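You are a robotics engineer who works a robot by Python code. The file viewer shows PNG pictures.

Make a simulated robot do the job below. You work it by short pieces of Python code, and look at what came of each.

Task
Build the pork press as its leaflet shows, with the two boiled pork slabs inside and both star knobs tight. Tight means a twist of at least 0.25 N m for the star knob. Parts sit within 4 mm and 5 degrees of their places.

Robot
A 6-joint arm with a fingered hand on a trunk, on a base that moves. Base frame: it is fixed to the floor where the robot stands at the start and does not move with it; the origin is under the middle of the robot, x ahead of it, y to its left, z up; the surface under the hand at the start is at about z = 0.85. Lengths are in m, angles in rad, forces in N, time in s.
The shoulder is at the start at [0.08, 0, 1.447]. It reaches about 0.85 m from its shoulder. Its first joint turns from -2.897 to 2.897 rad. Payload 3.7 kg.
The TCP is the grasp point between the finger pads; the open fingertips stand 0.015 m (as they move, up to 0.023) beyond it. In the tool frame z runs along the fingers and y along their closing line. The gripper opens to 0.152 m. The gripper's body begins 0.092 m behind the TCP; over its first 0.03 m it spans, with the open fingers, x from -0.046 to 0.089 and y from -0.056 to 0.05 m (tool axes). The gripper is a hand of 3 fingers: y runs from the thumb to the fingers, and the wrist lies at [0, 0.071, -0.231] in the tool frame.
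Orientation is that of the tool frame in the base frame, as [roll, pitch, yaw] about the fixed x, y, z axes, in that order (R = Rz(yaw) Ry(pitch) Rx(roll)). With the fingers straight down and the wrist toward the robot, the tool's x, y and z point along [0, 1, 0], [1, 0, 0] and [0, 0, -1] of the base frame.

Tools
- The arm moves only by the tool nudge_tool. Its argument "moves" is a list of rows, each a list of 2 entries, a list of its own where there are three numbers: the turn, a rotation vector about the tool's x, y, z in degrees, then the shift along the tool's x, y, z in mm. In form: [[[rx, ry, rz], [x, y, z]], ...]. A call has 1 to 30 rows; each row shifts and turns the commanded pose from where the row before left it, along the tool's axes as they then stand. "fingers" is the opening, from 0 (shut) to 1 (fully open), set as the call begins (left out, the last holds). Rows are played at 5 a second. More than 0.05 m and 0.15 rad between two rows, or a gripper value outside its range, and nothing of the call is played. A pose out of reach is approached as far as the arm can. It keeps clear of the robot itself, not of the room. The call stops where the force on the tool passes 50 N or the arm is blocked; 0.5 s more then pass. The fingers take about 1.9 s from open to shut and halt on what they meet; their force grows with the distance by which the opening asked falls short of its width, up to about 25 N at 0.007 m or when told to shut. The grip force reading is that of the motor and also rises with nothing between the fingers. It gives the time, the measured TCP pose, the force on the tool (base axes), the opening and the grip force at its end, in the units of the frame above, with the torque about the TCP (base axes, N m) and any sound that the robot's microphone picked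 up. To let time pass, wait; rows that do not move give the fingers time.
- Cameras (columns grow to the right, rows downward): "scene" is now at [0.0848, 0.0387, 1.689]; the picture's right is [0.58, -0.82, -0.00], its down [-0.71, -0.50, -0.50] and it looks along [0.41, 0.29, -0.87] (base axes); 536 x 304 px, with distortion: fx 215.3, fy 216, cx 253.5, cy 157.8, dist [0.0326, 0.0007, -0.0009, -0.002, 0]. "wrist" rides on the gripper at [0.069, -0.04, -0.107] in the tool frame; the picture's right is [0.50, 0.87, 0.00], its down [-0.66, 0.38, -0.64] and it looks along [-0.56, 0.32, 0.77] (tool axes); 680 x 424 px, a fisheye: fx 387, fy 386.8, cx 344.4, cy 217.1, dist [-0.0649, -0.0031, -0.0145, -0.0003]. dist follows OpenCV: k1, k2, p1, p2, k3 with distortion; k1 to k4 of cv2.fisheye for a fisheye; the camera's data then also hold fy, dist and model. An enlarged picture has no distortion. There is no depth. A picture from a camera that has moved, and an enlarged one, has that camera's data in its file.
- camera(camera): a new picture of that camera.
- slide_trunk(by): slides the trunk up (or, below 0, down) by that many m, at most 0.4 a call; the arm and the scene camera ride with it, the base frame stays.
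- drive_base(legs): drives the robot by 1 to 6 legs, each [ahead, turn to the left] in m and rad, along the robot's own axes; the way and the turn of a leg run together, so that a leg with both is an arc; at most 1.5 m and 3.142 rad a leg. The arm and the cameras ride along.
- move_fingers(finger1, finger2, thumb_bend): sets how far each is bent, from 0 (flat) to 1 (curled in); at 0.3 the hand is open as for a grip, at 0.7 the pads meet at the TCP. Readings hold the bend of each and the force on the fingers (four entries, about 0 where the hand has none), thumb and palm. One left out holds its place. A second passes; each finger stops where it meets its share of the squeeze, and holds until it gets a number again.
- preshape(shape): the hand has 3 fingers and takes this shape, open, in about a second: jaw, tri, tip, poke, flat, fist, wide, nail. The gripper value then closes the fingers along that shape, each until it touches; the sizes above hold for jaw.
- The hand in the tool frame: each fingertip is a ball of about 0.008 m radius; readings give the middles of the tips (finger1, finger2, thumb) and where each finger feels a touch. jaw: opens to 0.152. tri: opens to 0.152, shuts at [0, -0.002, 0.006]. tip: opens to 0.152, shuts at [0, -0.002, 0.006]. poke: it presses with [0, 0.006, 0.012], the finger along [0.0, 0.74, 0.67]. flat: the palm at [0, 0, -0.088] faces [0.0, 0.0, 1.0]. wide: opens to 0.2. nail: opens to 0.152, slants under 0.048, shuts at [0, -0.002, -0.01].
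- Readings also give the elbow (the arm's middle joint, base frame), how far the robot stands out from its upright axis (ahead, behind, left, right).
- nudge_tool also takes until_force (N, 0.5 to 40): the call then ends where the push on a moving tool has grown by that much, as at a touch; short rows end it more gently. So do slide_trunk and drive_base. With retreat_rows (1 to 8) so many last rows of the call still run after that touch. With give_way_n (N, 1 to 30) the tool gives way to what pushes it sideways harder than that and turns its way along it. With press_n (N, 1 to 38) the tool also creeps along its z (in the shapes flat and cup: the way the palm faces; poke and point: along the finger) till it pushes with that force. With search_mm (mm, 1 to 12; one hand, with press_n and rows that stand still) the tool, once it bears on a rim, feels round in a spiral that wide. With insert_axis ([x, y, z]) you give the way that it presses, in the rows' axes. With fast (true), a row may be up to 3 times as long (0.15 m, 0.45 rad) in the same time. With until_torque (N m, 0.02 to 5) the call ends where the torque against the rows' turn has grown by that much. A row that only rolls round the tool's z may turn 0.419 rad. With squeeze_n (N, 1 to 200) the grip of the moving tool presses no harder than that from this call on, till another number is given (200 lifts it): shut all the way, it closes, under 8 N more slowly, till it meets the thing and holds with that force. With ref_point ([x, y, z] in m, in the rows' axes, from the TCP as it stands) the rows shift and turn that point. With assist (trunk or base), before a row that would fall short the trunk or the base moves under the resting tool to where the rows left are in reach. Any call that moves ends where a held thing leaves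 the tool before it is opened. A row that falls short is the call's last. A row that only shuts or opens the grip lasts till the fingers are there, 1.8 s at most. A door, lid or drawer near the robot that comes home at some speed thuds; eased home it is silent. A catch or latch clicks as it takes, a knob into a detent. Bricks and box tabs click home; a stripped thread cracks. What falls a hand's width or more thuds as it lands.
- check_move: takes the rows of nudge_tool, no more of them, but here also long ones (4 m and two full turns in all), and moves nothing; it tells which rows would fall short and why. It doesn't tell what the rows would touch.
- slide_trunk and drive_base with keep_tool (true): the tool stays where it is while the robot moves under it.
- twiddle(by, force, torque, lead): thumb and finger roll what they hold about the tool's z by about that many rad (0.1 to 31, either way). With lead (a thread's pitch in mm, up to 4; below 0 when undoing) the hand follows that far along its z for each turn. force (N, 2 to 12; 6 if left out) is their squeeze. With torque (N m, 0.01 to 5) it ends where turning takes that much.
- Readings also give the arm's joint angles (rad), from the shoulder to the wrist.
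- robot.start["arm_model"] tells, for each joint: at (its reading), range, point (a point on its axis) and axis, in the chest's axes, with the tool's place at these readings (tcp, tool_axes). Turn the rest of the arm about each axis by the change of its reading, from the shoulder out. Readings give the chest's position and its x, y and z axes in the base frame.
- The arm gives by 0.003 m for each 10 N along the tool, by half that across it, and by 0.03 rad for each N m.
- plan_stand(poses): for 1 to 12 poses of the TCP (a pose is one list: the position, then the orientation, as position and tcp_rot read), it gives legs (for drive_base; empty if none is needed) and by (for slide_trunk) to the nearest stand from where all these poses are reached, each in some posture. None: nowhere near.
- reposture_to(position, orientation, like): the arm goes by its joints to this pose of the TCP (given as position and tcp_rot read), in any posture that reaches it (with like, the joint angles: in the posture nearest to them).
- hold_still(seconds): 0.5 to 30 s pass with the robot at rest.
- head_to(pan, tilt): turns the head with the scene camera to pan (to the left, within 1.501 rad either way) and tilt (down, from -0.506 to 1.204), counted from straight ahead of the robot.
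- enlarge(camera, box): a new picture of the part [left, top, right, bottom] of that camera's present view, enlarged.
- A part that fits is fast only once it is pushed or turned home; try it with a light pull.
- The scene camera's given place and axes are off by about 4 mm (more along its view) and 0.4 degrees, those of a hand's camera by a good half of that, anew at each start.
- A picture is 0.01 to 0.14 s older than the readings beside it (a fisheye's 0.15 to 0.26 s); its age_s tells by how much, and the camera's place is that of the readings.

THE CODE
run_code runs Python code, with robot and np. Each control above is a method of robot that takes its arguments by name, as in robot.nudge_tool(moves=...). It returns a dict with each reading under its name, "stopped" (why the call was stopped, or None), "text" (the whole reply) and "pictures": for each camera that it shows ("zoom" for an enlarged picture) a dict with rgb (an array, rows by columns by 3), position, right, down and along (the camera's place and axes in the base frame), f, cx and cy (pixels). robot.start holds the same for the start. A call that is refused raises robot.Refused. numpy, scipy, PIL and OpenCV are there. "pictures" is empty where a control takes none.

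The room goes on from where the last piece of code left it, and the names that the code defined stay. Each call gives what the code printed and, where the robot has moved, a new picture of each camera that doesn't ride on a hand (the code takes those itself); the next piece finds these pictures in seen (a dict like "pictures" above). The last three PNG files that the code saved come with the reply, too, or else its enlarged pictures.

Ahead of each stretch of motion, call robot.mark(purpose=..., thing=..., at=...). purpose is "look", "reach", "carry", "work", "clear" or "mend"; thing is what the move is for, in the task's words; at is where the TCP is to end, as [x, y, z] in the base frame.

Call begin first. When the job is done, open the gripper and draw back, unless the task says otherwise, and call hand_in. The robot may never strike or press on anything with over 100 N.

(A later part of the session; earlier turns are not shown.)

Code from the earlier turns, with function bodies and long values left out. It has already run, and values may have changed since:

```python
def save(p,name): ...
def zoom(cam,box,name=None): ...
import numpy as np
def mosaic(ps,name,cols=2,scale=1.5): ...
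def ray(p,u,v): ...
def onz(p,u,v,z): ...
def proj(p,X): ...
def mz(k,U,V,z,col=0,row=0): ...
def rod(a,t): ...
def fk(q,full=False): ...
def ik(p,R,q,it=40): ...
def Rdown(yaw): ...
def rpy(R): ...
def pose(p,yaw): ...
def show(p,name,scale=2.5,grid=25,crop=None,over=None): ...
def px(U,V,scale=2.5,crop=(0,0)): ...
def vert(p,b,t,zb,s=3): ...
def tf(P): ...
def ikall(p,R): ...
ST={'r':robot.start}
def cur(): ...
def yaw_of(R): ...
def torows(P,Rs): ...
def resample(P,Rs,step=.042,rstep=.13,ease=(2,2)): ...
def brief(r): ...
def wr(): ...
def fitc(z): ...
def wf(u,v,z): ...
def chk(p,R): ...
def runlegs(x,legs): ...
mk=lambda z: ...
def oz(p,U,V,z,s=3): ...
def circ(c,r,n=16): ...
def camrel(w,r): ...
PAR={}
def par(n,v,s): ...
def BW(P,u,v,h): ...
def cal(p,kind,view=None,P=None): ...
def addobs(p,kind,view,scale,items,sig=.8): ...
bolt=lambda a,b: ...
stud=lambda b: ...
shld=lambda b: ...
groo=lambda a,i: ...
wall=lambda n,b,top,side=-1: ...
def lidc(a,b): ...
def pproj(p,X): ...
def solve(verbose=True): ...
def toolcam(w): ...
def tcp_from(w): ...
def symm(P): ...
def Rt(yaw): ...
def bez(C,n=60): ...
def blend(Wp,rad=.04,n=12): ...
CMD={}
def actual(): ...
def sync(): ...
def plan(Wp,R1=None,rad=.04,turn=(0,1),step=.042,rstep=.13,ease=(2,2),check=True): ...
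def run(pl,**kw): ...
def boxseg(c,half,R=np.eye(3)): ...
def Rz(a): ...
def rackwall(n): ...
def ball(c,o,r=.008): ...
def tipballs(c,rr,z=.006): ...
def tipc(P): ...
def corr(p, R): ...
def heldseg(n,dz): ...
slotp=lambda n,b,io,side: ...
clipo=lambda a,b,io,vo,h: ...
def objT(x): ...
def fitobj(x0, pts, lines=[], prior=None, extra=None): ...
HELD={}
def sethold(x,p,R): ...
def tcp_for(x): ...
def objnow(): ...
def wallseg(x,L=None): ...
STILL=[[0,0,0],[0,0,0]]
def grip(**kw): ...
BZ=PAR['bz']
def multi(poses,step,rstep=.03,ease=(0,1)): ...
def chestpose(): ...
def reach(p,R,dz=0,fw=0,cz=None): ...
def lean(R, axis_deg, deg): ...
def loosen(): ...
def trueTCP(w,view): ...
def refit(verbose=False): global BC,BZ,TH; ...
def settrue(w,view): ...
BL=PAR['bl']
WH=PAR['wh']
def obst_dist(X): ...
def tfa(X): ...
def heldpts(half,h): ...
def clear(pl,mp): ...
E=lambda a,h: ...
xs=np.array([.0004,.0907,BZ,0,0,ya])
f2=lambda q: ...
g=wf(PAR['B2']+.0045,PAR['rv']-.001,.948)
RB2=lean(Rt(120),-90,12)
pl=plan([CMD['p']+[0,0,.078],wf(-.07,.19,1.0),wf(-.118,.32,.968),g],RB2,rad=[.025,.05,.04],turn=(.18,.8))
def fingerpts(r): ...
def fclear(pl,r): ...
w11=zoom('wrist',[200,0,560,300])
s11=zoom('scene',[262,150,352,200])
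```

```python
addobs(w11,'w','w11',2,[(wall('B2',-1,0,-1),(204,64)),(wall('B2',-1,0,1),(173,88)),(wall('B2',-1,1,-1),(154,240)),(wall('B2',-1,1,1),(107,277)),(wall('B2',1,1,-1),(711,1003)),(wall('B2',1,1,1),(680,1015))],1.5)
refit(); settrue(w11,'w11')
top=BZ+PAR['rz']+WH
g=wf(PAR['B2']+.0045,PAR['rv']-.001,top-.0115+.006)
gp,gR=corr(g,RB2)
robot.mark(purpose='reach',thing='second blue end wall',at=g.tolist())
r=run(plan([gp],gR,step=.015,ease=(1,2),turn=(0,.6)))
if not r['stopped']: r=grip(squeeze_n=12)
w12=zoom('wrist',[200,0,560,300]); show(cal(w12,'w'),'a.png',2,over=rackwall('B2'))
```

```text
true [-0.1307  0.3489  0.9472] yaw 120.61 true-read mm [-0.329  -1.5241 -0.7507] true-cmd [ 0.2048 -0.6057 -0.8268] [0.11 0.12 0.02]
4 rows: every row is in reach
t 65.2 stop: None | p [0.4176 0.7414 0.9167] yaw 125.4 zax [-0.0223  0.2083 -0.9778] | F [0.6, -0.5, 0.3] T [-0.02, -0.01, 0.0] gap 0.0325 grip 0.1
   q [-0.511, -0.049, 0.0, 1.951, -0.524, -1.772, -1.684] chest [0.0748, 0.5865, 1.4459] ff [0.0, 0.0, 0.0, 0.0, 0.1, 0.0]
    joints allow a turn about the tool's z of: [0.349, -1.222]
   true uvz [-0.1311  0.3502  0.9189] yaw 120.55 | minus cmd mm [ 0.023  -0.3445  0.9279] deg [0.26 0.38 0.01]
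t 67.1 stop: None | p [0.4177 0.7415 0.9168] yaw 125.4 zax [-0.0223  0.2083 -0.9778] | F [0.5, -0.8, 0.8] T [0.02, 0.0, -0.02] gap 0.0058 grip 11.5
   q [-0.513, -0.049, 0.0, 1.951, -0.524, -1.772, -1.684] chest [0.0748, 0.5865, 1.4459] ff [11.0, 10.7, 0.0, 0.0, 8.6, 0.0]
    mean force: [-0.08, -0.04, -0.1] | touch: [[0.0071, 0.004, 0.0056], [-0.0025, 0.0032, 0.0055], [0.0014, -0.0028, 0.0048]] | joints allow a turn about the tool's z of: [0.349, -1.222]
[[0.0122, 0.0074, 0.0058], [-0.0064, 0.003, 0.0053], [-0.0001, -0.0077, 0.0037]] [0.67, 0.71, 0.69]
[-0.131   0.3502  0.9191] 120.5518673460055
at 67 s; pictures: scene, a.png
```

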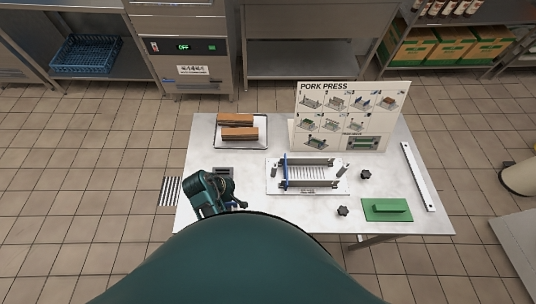

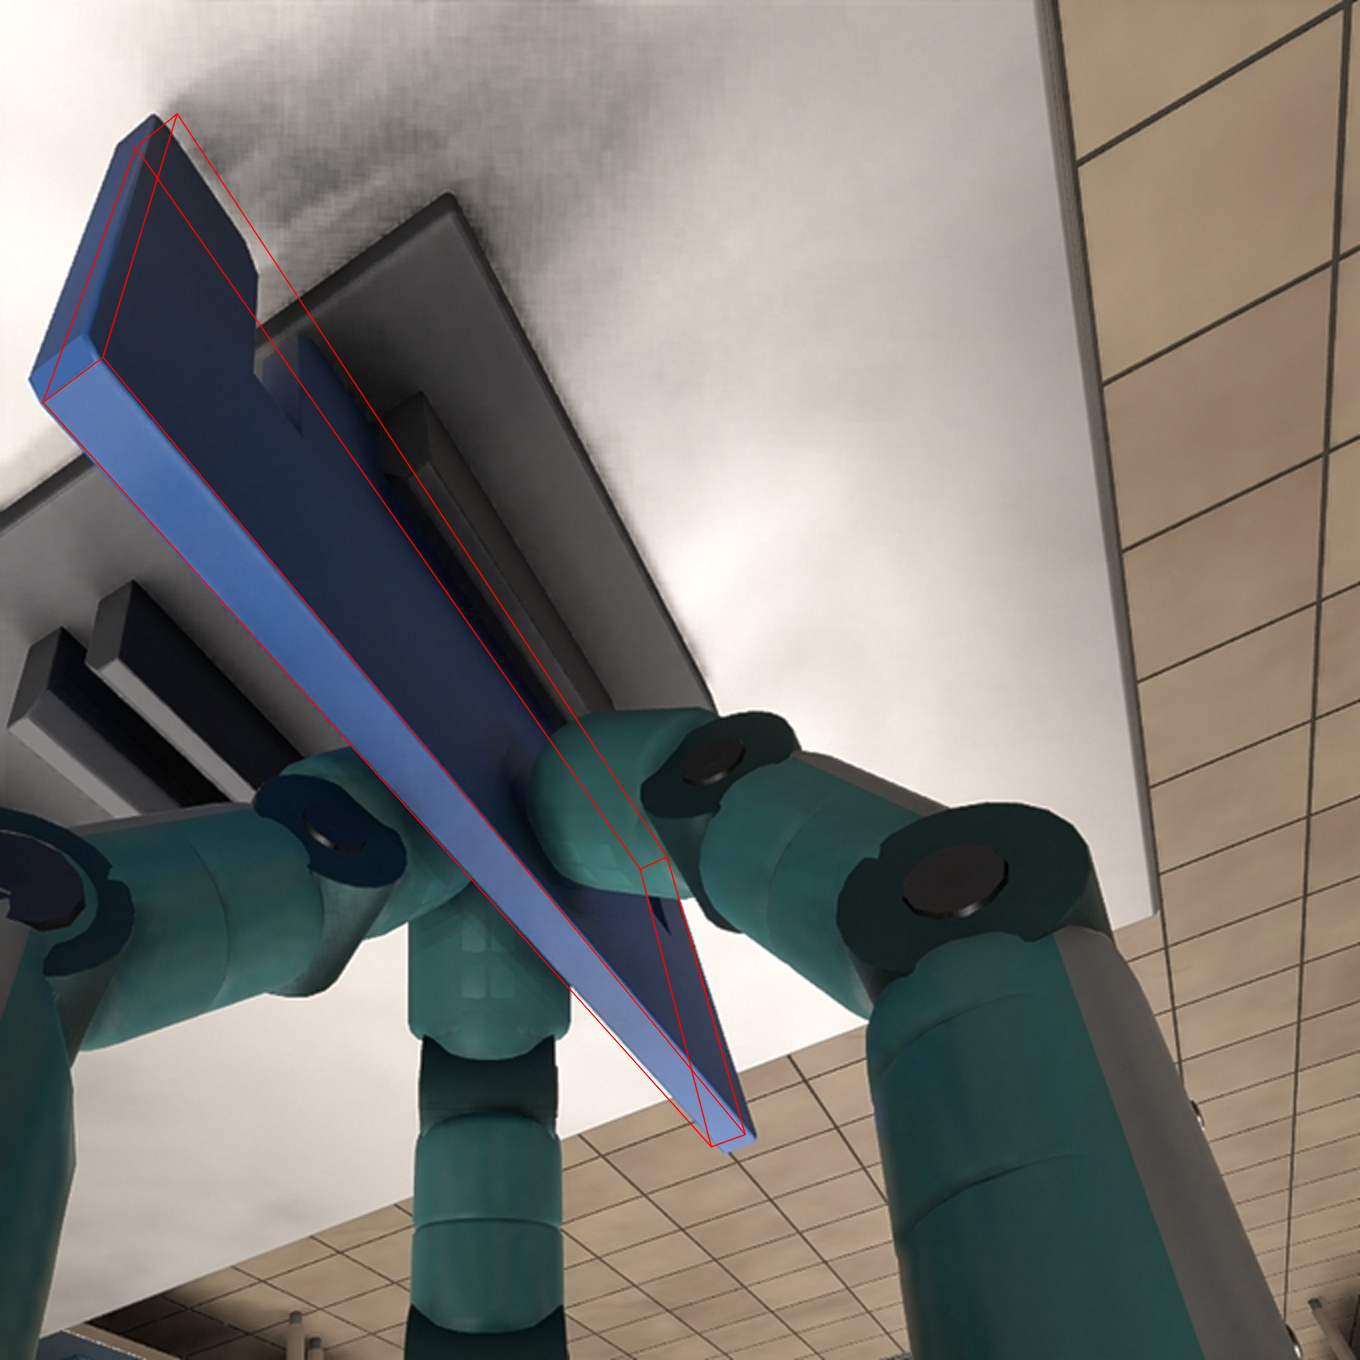

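```python
sethold(np.array([PAR['B2']+.001,PAR['rv'],BZ+PAR['rz'],0,np.radians(-2.5),np.radians(.8)]),ST['p'],ST['R'])
yb=np.radians(-90.5)
tp,tR=tcp_for([.0006,-.0916,BZ+WH+.012,0,0,yb]); print(tf(tp),yaw_of(tR),tR[:,2])
gp,gR=corr(tp,tR)
pl=plan([CMD['p']+[0,0,.05],wf(-.105,.22,1.0),wf(-.075,.03,1.01),gp+[0,0,.012],gp],gR,rad=[.025,.06,.06,.012],step=.038,ease=(3,3),turn=(.36,.95))
mp=heldpts([.003,BL],WH); print(clear(pl,mp))
for p,R in zip(pl['P'],pl['Rs']):
    X=tfa(p+(HELD['c']+mp@HELD['R'].T)@R.T); print(tf(p),round(yaw_of(R)),'low',X[:,2].min().round(3),'umax',X[:,0].max().round(3),f2(reach(p,R)))
```

```text
[-0.0003 -0.0976  0.9963] 33.62753244780608 [ 0.2072  0.059  -0.9765]
21 rows: would fall short: row 16 (row 16: joint 5 at its end (1 is at the shoulder); short by 0.015 m and 0.087 rad; another posture of the arm reaches the last pose; with assist the robot looks for a place from which the rows are in reach)
[0.182 0.182 0.174 0.151 0.123 0.102 0.094 0.092 0.085 0.071 0.049 0.029 0.025 0.033 0.054 0.083 0.1   0.074 0.054 0.038 0.032]
[-0.1311  0.3506  0.918 ] 125 low 0.857 umax -0.13 (1.95, -1.77, -1.68)
[-0.1311  0.3506  0.9275] 125 low 0.866 umax -0.13 (1.98, -1.8, -1.7)
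[-0.131   0.3504  0.9464] 125 low 0.885 umax -0.13 (2.04, -1.87, -1.74)
[-0.1283  0.3369  0.9698] 125 low 0.908 umax -0.127 (2.12, -1.92, -1.83)
[-0.1212  0.3013  0.9801] 125 low 0.919 umax -0.12 (2.17, -1.9, -1.96)
[-0.1141  0.2652  0.9888] 125 low 0.927 umax -0.113 (2.21, -1.88, -2.08)
[-0.1072  0.2287  0.9958] 125 low 0.934 umax -0.106 (2.22, -1.85, -2.2)
[-0.1017  0.1977  1.0001] 122 low 0.939 umax -0.098 (2.21, -1.86, -2.24)
[-0.0976  0.173   1.0023] 114 low 0.941 umax -0.085 (2.18, -1.88, -2.2)
[-0.0937  0.1481  1.0038] 107 low 0.943 umax -0.073 (2.15, -1.9, -2.15)
[-0.0897  0.1233  1.0051] 99 low 0.944 umax -0.06 (2.11, -1.93, -2.11)
[-0.0858  0.0984  1.0064] 92 low 0.945 umax -0.048 (2.07, -1.95, -2.05)
[-0.0815  0.0737  1.0076] 84 low 0.946 umax -0.037 (2.01, -1.97, -1.99)
[-0.0754  0.0492  1.0085] 77 low 0.947 umax -0.024 (1.94, -1.99, -1.92)
[-0.0673  0.0254  1.009 ] 70 low 0.948 umax -0.01 (1.86, -2.01, -1.84)
[-0.0574  0.0023  1.0092] 62 low 0.948 umax 0.005 None
[-0.0456 -0.02    1.0089] 55 low 0.948 umax 0.02 None
[-0.0329 -0.0418  1.0085] 47 low 0.948 umax 0.036 None
[-0.0202 -0.0635  1.008 ] 40 low 0.947 umax 0.05 None
[-0.0106 -0.0798  1.0077] 34 low 0.947 umax 0.06 None
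[-0.0018 -0.0948  1.004 ] 34 low 0.943 umax 0.069 (1.11, -1.96, -1.25)
[-0.0004 -0.0973  0.9953] 34 low 0.934 umax 0.071 (1.07, -1.92, -1.23)
at 67 s; pictures: scene
```

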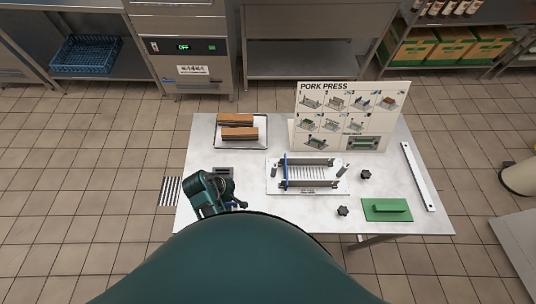

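```python
pl=plan([CMD['p']+[0,0,.05],wf(-.105,.22,.998),wf(-.06,.0,1.003),wf(-.012,-.088,1.002),gp],gR,rad=[.025,.06,.06,.015],step=.038,ease=(3,3),turn=(.60,1.0))
print(clear(pl,mp))
for p,R in zip(pl['P'],pl['Rs']):
    X=tfa(p+(HELD['c']+mp@HELD['R'].T)@R.T); print(tf(p),round(yaw_of(R)),'low',X[:,2].min().round(3),f2(reach(p,R)))
```

```text
24 rows: every row is in reach
[0.182 0.182 0.175 0.152 0.125 0.103 0.09  0.083 0.076 0.069 0.059 0.047 0.04  0.04  0.047 0.059 0.076 0.096 0.087 0.072 0.056 0.043 0.035 0.032]
[-0.1311  0.3506  0.918 ] 125 low 0.857 (1.95, -1.77, -1.68)
[-0.1311  0.3506  0.9272] 125 low 0.866 (1.98, -1.8, -1.7)
[-0.131   0.3504  0.9457] 125 low 0.884 (2.04, -1.86, -1.74)
[-0.1286  0.3379  0.9689] 125 low 0.907 (2.12, -1.92, -1.83)
[-0.1216  0.3032  0.9789] 125 low 0.917 (2.17, -1.9, -1.95)
[-0.1146  0.2679  0.9869] 125 low 0.925 (2.2, -1.88, -2.07)
[-0.1074  0.2323  0.9933] 125 low 0.932 (2.21, -1.85, -2.18)
[-0.1001  0.1963  0.9975] 125 low 0.936 (2.2, -1.82, -2.29)
[-0.0928  0.1602  0.9994] 125 low 0.938 (2.16, -1.78, -2.39)
[-0.0854  0.124   1.0002] 125 low 0.939 (2.11, -1.75, -2.48)
[-0.0782  0.089   1.001 ] 124 low 0.94 (2.05, -1.72, -2.54)
[-0.0748  0.0725  1.0014] 117 low 0.94 (2.01, -1.74, -2.46)
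[-0.0715  0.0564  1.0017] 110 low 0.941 (1.97, -1.75, -2.37)
[-0.0679  0.0404  1.002 ] 103 low 0.941 (1.92, -1.77, -2.29)
[-0.0636  0.0245  1.0023] 95 low 0.941 (1.87, -1.79, -2.2)
[-0.0587  0.0088  1.0025] 88 low 0.941 (1.81, -1.82, -2.11)
[-0.0532 -0.0066  1.0026] 81 low 0.941 (1.75, -1.84, -2.02)
[-0.0469 -0.0218  1.0026] 74 low 0.941 (1.67, -1.86, -1.92)
[-0.0399 -0.0366  1.0026] 66 low 0.941 (1.59, -1.88, -1.81)
[-0.0321 -0.0511  1.0024] 59 low 0.941 (1.5, -1.9, -1.7)
[-0.0242 -0.0656  1.0023] 52 low 0.941 (1.4, -1.92, -1.58)
[-0.0162 -0.0798  1.0018] 45 low 0.941 (1.29, -1.94, -1.46)
[-0.0088 -0.0894  0.9996] 39 low 0.939 (1.19, -1.94, -1.35)
[-0.0033 -0.0949  0.9969] 35 low 0.936 (1.11, -1.93, -1.27)
[-0.0004 -0.0973  0.9953] 34 low 0.934 (1.07, -1.92, -1.23)
at 67 s; pictures: scene
```

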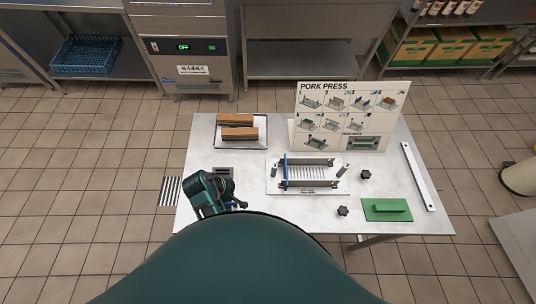

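```python
pl=plan([CMD['p']+[0,0,.05],wf(-.105,.22,.998),wf(-.06,.0,1.003),wf(-.012,-.088,1.002),gp],gR,rad=[.025,.06,.06,.015],step=.034,rstep=.14,ease=(3,3),turn=(.56,1.0))
robot.mark(purpose='carry',thing='second blue end wall',at=(tp-[0,0,WH+.012]).tolist())
r=run(pl); xo=objnow()
w13=zoom('wrist',[200,0,560,300]); show(w13,'a.png',2.2)
w13b=zoom('wrist',[0,0,300,300]); show(w13b,'b.png',2)
s13=zoom('scene',[285,140,375,195]); show(s13,'c.png',3)
```

```text
23 rows: every row is in reach
t 72.2 stop: None | p [0.5849 0.3038 0.9929] yaw 33.5 zax [ 0.1999  0.0539 -0.9783] | F [0.2, 0.4, -1.3] T [-0.03, -0.02, -0.03] gap 0.0055 grip 12.1
   q [0.621, 0.721, 0.0, 1.056, -0.503, -1.918, -1.232] chest [0.075, 0.5863, 1.4459] ff [11.1, 12.2, 0.0, 0.1, 0.0, 0.0]
    touch: [[0.0069, 0.0035, 0.0055], [-0.0022, 0.002, 0.0058], -] | joints allow a turn about the tool's z of: [0.175, -1.745]
   true uvz [-0.0009 -0.0981  0.9932] yaw 28.71 | minus cmd mm [-0.5034 -0.87   -2.148 ] deg [ 0.01  0.11 -0.13]
held at [-0.0004 -0.0924  0.9324] rot [ -0.54   0.08 -90.62]
at 72 s; pictures: scene, a.png, b.png, c.png
```

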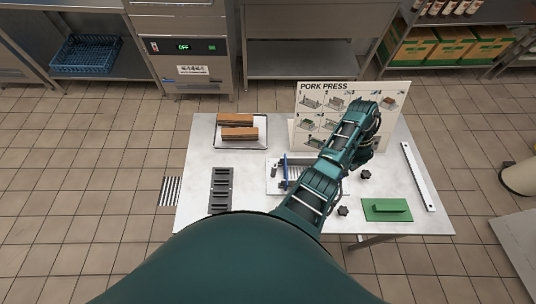

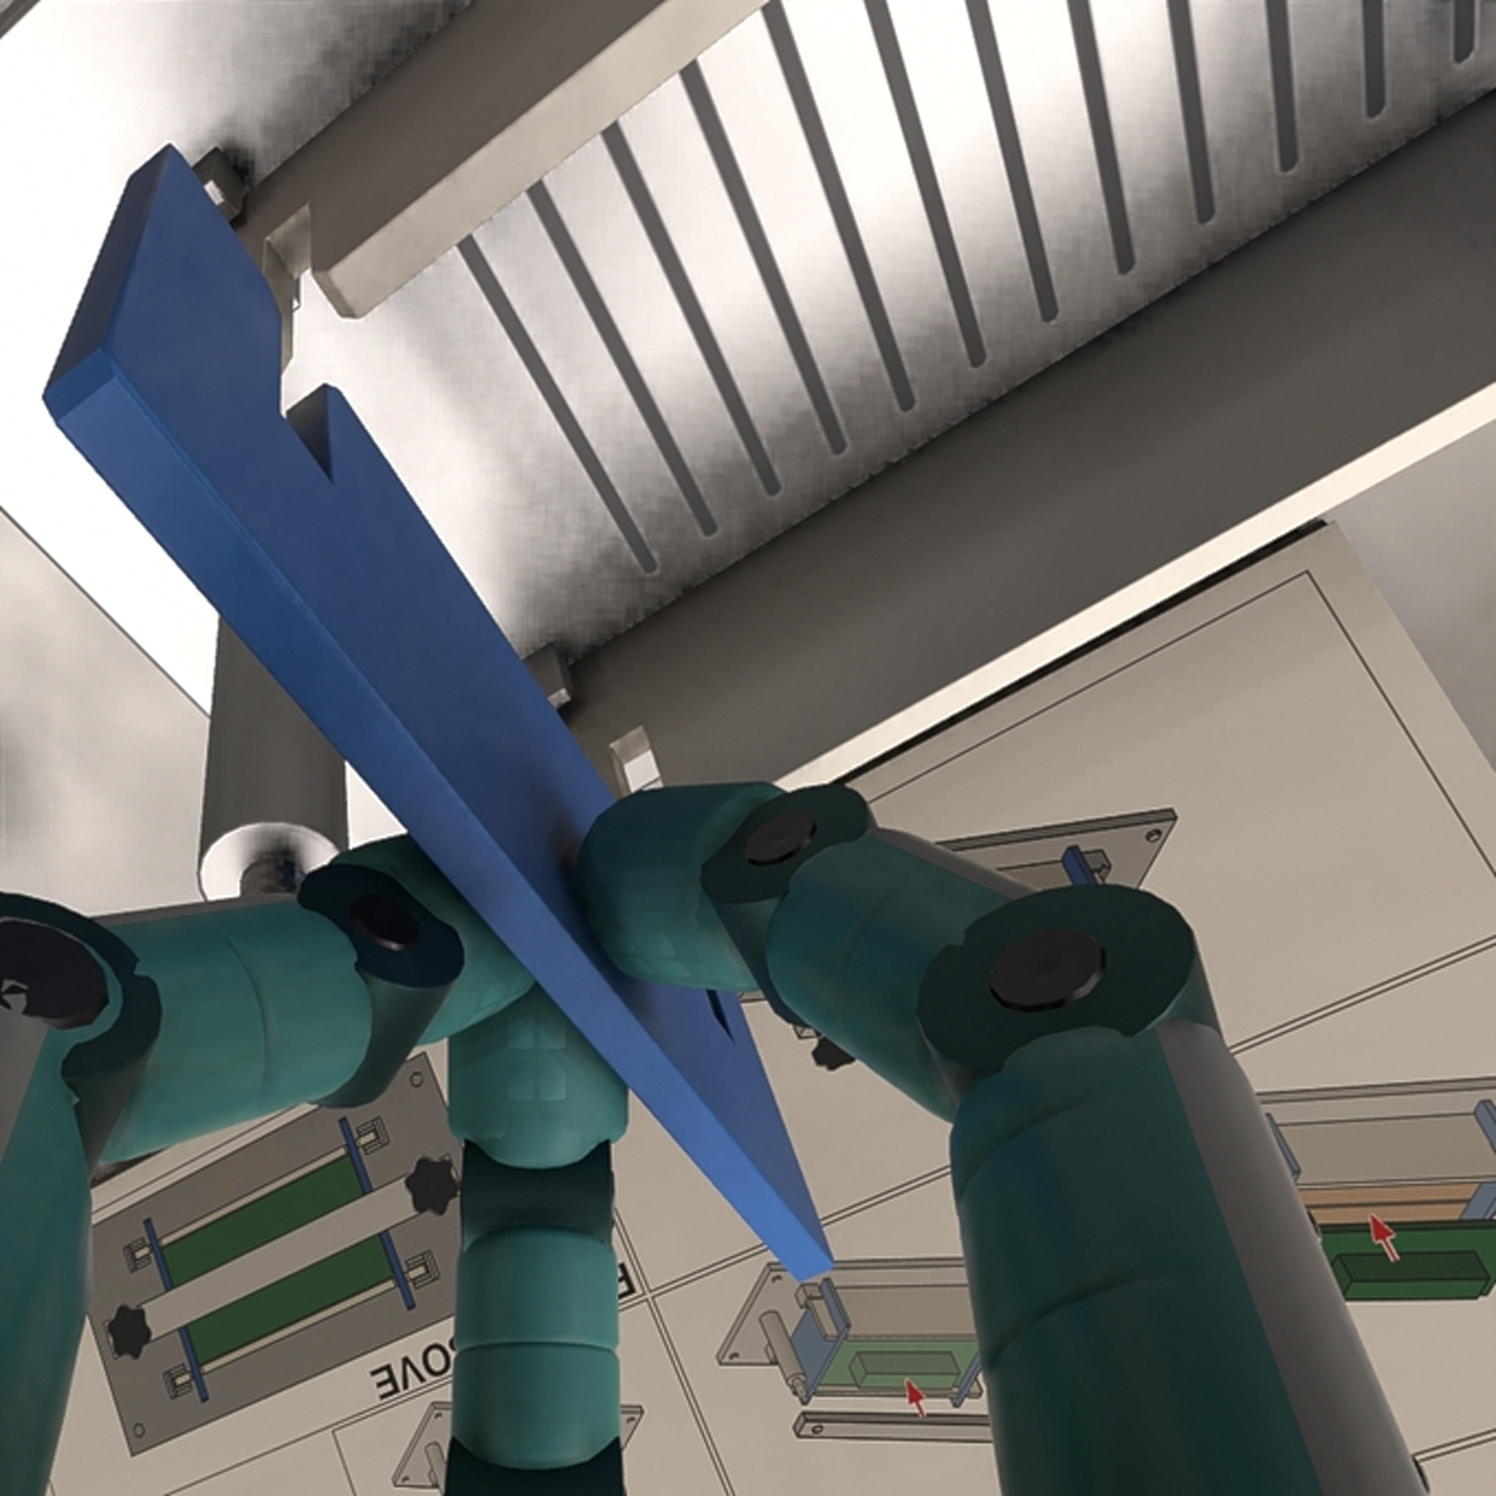

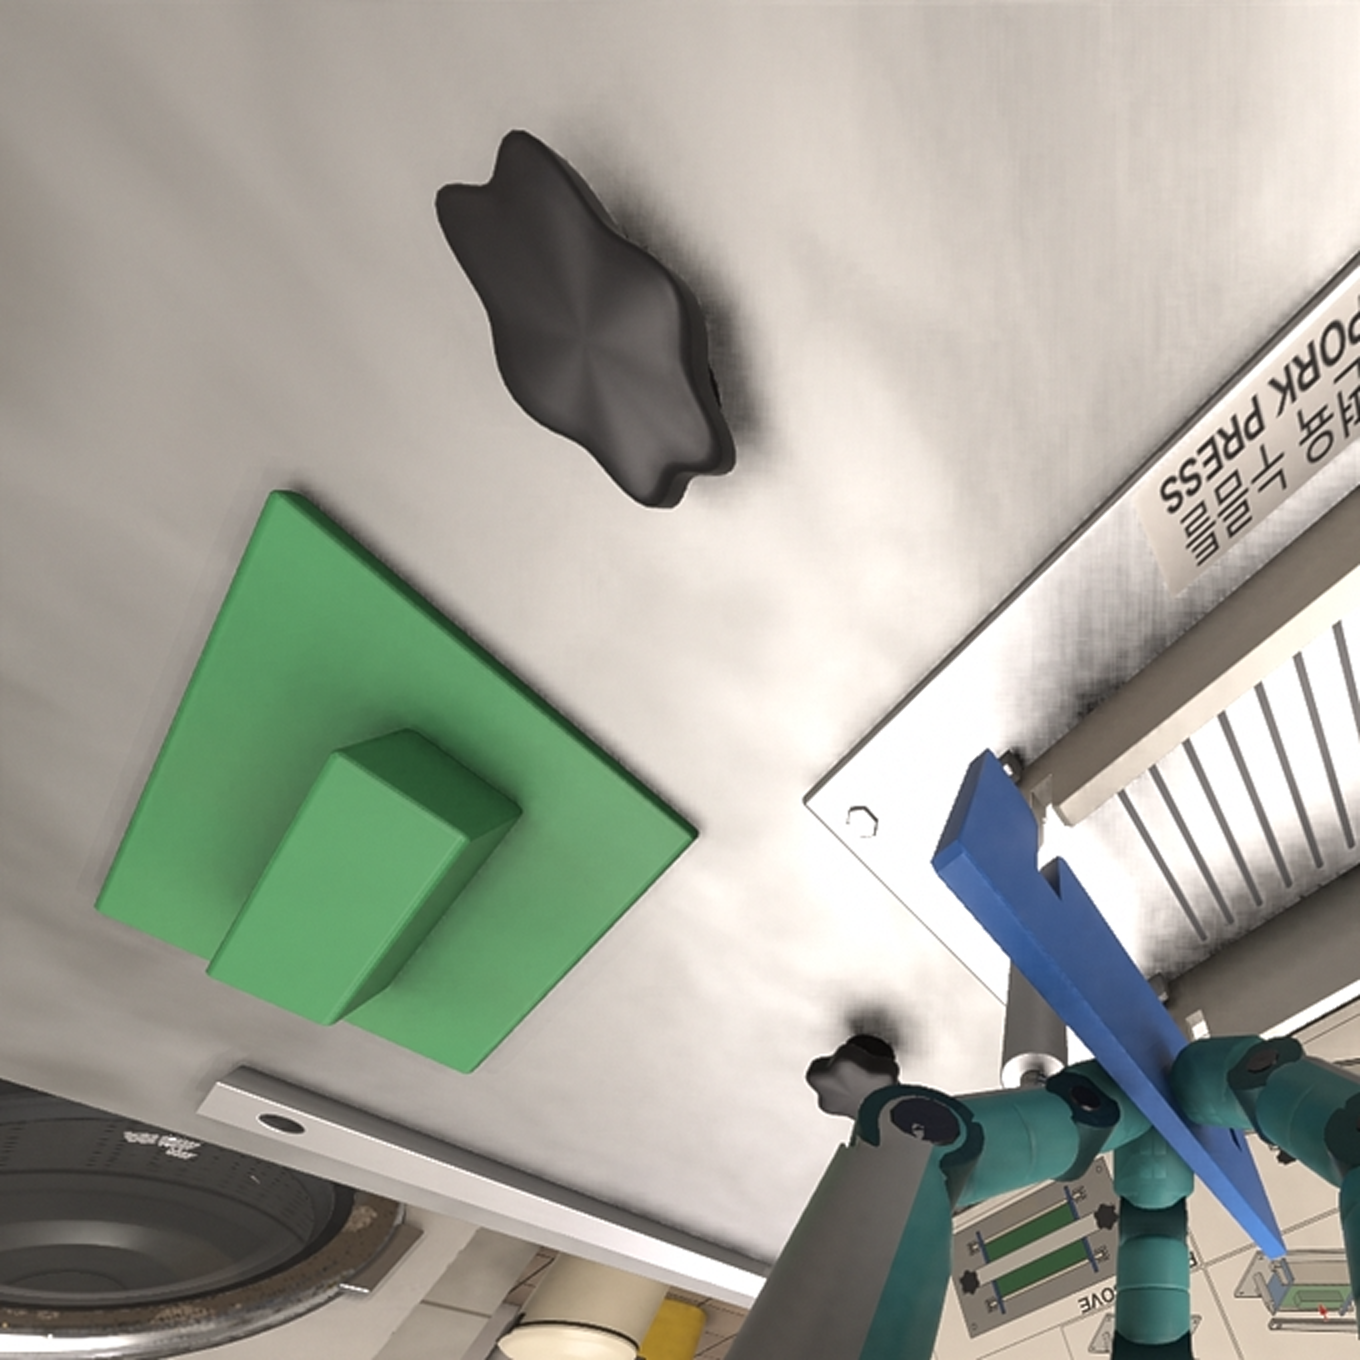

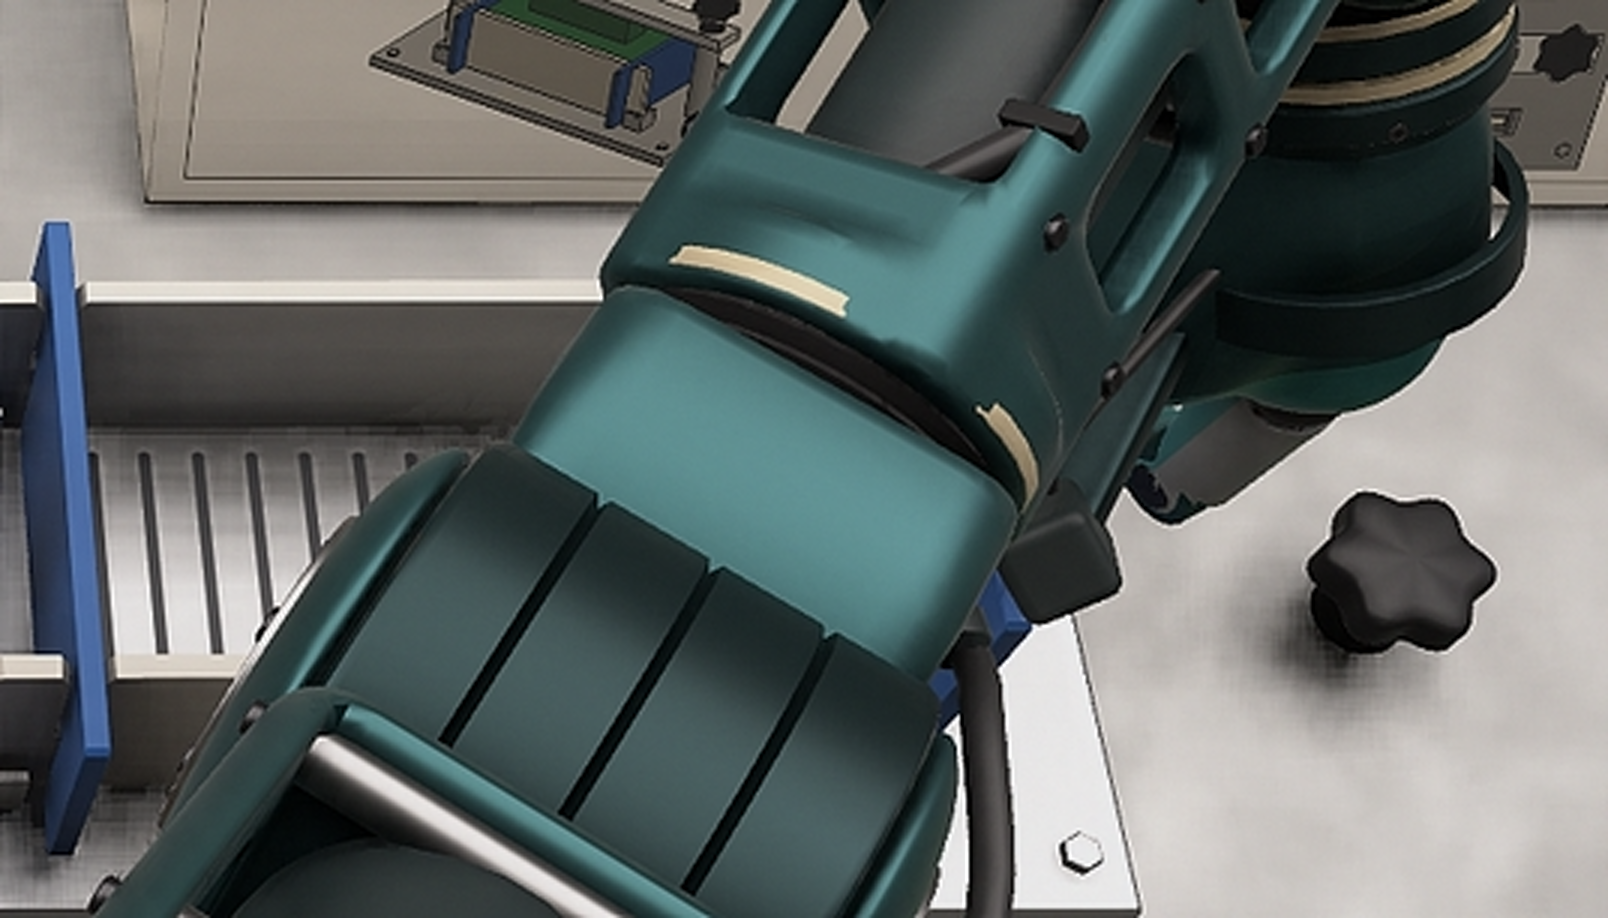

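```python
addobs(w13,'w','w13',2.2,[(groo(1,11),(649,566)),(groo(1,10),(709,528)),(groo(1,8),(838,447)),(groo(1,6),(977,357)),(groo(1,4),(1126,267)),(groo(1,2),(1289,163))],1.0)
addobs(w13b,'w','w13',2,[(bolt(-1,-1),(861,822)),(lidc(-1,1),(273,487)),(lidc(1,1),(699,835)),(lidc(1,-1),(469,1075)),(lidc(-1,-1),(94,908))],1.5)
refit(); settrue(w13,'w13')
cA,cS=cal(w13,'w','w13'),cal(s13,'s','v4')
print('slot bottoms',[tf(oz(cA,u,v,BZ+PAR['sd'],2.2)) for u,v in[(311,203),(264,240),(642,724),(610,745)]])
x=fitobj([0,-.091,.933,0,0,-np.pi/2],
 [(cA,2.2,[((-.003,-BL,0),(172,143)),((.003,-BL,0),(133,173)),((-.003,-BL,WH),(99,357)),((.003,-BL,WH),(40,405)),((-.003,BL,WH),(836,1269)),((.003,BL,WH),(801,1284)),((-.003,-.0525,.0325),(281,412)),((-.003,-.0455,.0325),(331,482))],1.5),
  (cS,3,[((-.003,-BL,WH),(1006,627)),((.003,-BL,WH),(1031,627))],1.)],
 [(cA,2.2,[(E(1,1),(345,757)),(E(1,1),(627,1084)),(E(-1,0),(345,400)),(E(-1,0),(616,798)),(((-.003,BL,0),(-.003,BL,WH)),(738,995))],1.)])
c,R=objT(x); print('bottom at slots',tf(c+R@[0,.049,0]),tf(c+R@[0,-.049,0]),'top',tf(c+R@[0,0,WH]))
sethold(x,ST['p'],ST['R'])
```

```text
true [-0.0008 -0.0977  0.9928] yaw 28.86 true-read mm [ 0.0593  0.3358 -0.3302] true-cmd [-0.444  -0.5343 -2.4782] [0.03 0.1  0.01]
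slot bottoms [array([-0.0511, -0.0873,  0.8907]), array([-0.0512, -0.0953,  0.8907]), array([ 0.0473, -0.0882,  0.8907]), array([ 0.0477, -0.0955,  0.8907])]
pos [-0.0006 -0.0933  0.9354] +- [0.0003 0.0002 0.0004] rot deg [  0.06  -2.33 -91.06] +- [0.24 0.2  0.13] rest [] rms 0.98 max 2.2
bottom at slots [ 0.0484 -0.0942  0.9367] [-0.0496 -0.0924  0.934 ] top [-0.0023 -0.0917  0.9998]
at 72 s; pictures: none, as the robot has not moved
```

```python
yb=np.radians(-90.3)
pl=multi([corr(*tcp_for([.001,-.0916,BZ+WH+.001,0,0,yb]))],.006,rstep=.02,ease=(1,1))
r=run(pl); xo=objnow()
w14=zoom('wrist',[200,0,560,300]); show(w14,'a.png',2.2)
fin=tcp_for([.001,-.0916,BZ,0,0,yb]); print(tf(fin[0]),f2(reach(*fin)),[ (obst_dist(tfa(fin[0]+fingerpts(rr)@fin[1].T)).min()-.011).round(4) for rr in(.008,.015,.022)])
```

```text
t 73.4 stop: None | p [0.5914 0.3048 0.9819] yaw 33.8 zax [ 0.1717  0.082  -0.9817] | F [-0.1, 1.1, -0.3] T [-0.03, 0.0, -0.01] gap 0.0055 grip 12.0
   q [0.62, 0.77, 0.0, 0.918, -0.487, -1.868, -1.215] chest [0.0751, 0.5863, 1.4459] ff [11.1, 12.1, 0.1, 0.0, 0.0, 0.0]
    touch: [[0.0067, 0.0039, 0.006], [-0.0025, 0.0022, 0.0051], -] | joints allow a turn about the tool's z of: [0.698, -1.745]
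   true uvz [ 0.0039 -0.097   0.9823] yaw 29.08 | minus cmd mm [ 1.041  -0.0348 -2.2686] deg [ 0.19  0.08 -0.13]
held at [ 0.0025 -0.0909  0.925 ] rot [  0.15   0.09 -90.44]
[ 0.0024 -0.0975  0.9166] (0.54, -1.59, -1.07) [np.float64(0.0103), np.float64(0.0107), np.float64(0.0105)]
at 73 s; pictures: scene, a.png
```

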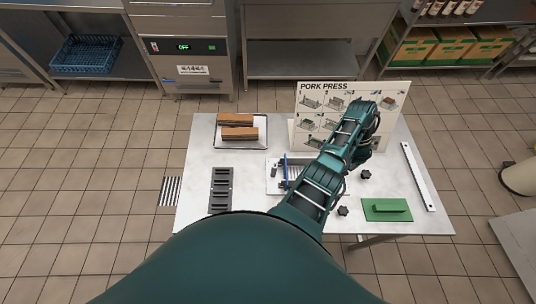

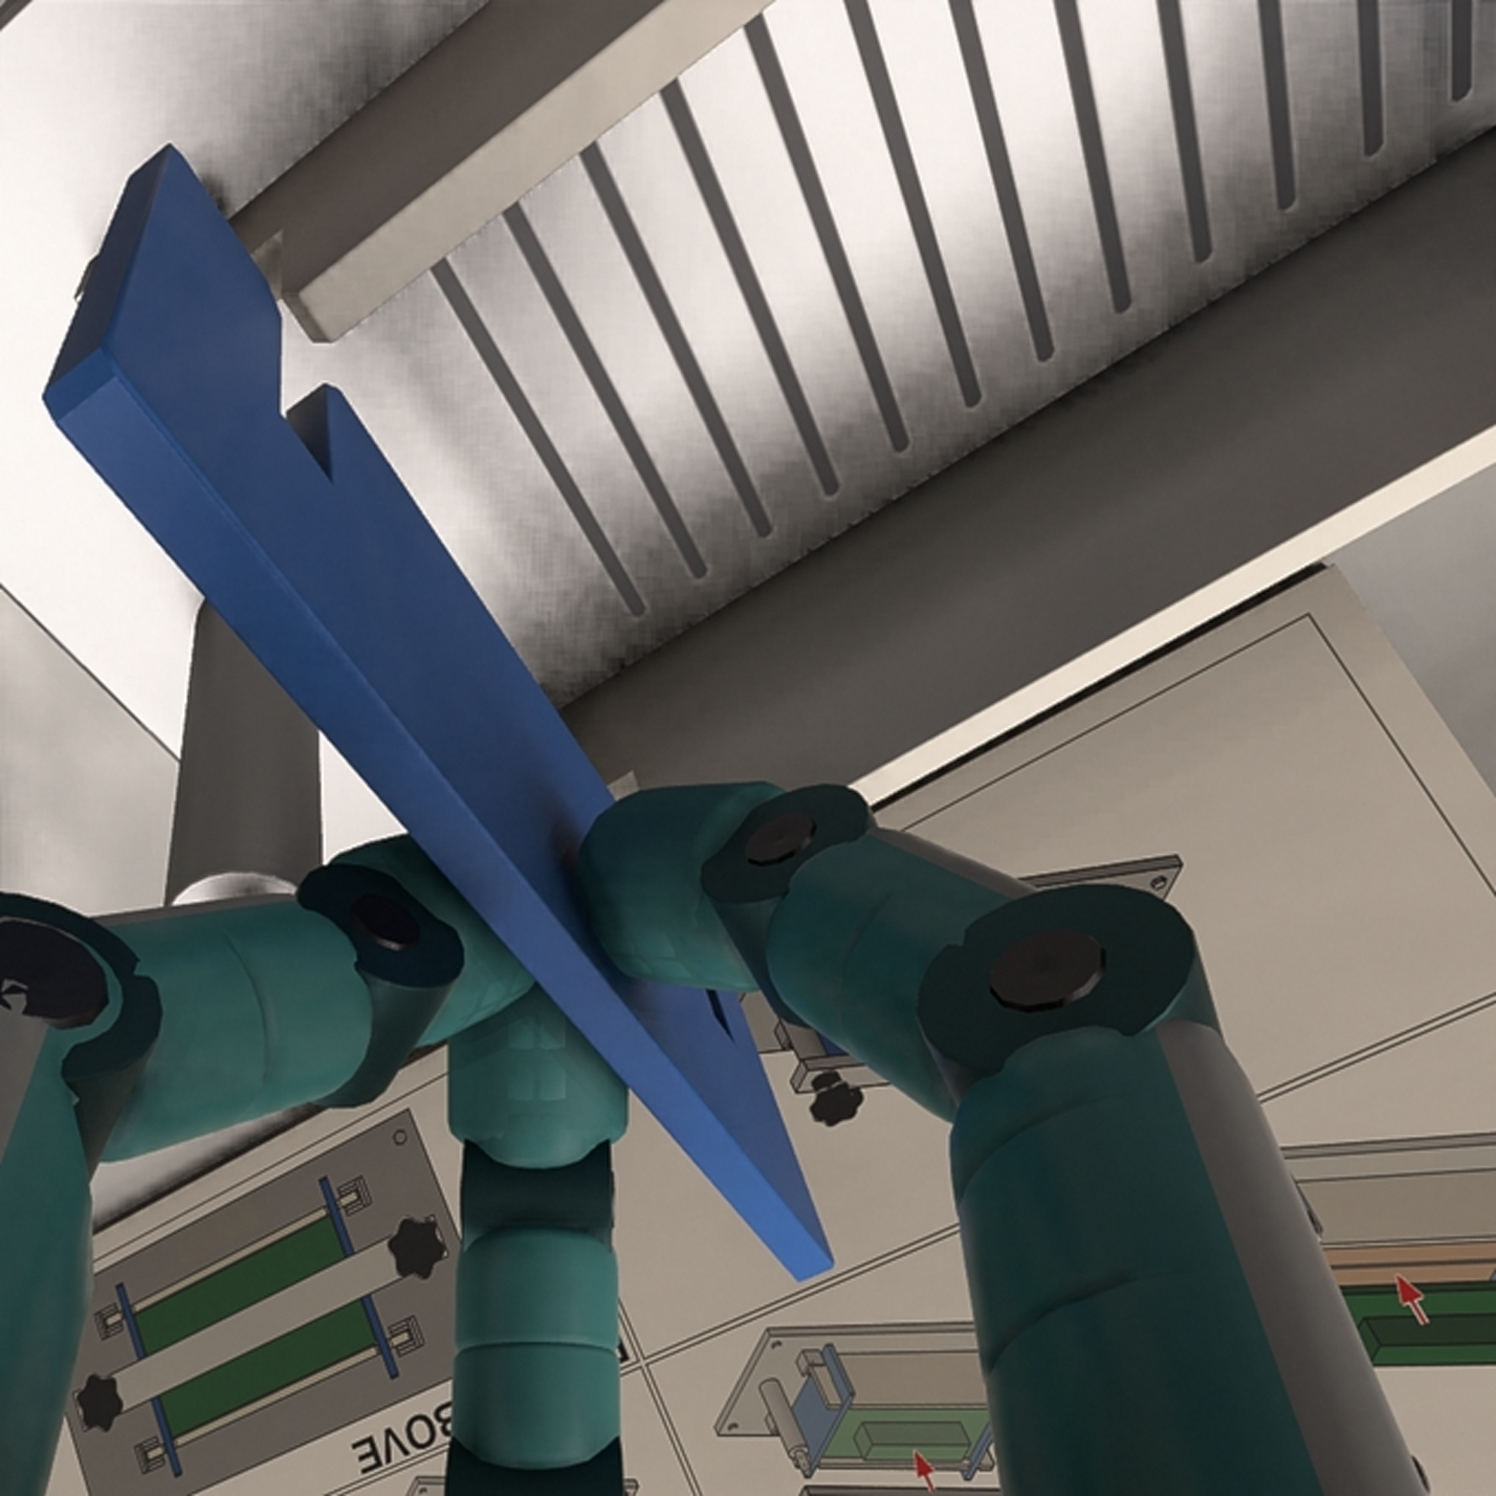

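```python
addobs(w14,'w','w14',2.2,[(groo(1,11),(638,610)),(groo(1,10),(698,571)),(groo(1,8),(830,489)),(groo(1,6),(972,399)),(groo(1,4),(1122,305)),(groo(1,2),(1286,203))],1.0)
refit(); settrue(w14,'w14'); xo=objnow()
robot.mark(purpose='work',thing='second blue end wall (slide into the slots)',at=fin[0].tolist())
pl=multi([corr(*tcp_for([.001,-.0916,BZ+.048,0,0,yb])),corr(*tcp_for([.001,-.0916,BZ-.004,0,0,yb]))],.005)
print(robot.check_move(moves=pl['rows'])['text'].split('\n')[0])
r=run(pl,until_force=6); xo=objnow()
w15=zoom('wrist',[200,0,560,300]); xs2=np.array([.001,-.0916,BZ,0,0,yb]); show(cal(w15,'w'),'a.png',2,over=wallseg(xs2,BL))
```

```text
true [ 0.0032 -0.0966  0.9813] yaw 29.07 true-read mm [-0.5933  0.2968 -1.0242] true-cmd [ 0.4477  0.2618 -3.2928] [ 0.18  0.12 -0.12]
held at [ 0.0018 -0.0905  0.924 ] rot [  0.11   0.13 -90.44]
every row is in reach
t 76.7 stop: None | p [0.588  0.3044 0.9183] yaw 33.8 zax [ 0.1728  0.0804 -0.9817] | F [-0.3, 1.3, 5.9] T [0.07, 0.0, -0.04] gap 0.0059 grip 11.6
   q [0.623, 0.841, 0.0, 0.52, -0.466, -1.573, -1.065] chest [0.0747, 0.5871, 1.4471] ff [12.7, 0.0, 0.0, 0.1, 0.0, 0.1]
    touch: [[0.0072, 0.004, 0.0059], -, -] | joints allow a turn about the tool's z of: [0.0, -1.745]
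   true uvz [ 0.0025 -0.0967  0.918 ] yaw 29.13 | minus cmd mm [0.5255 1.0029 1.888 ] deg [ 0.31 -0.1  -0.24]
held at [ 0.0013 -0.0908  0.8607] rot [  0.27  -0.1  -90.41]
at 77 s; pictures: scene, a.png
```

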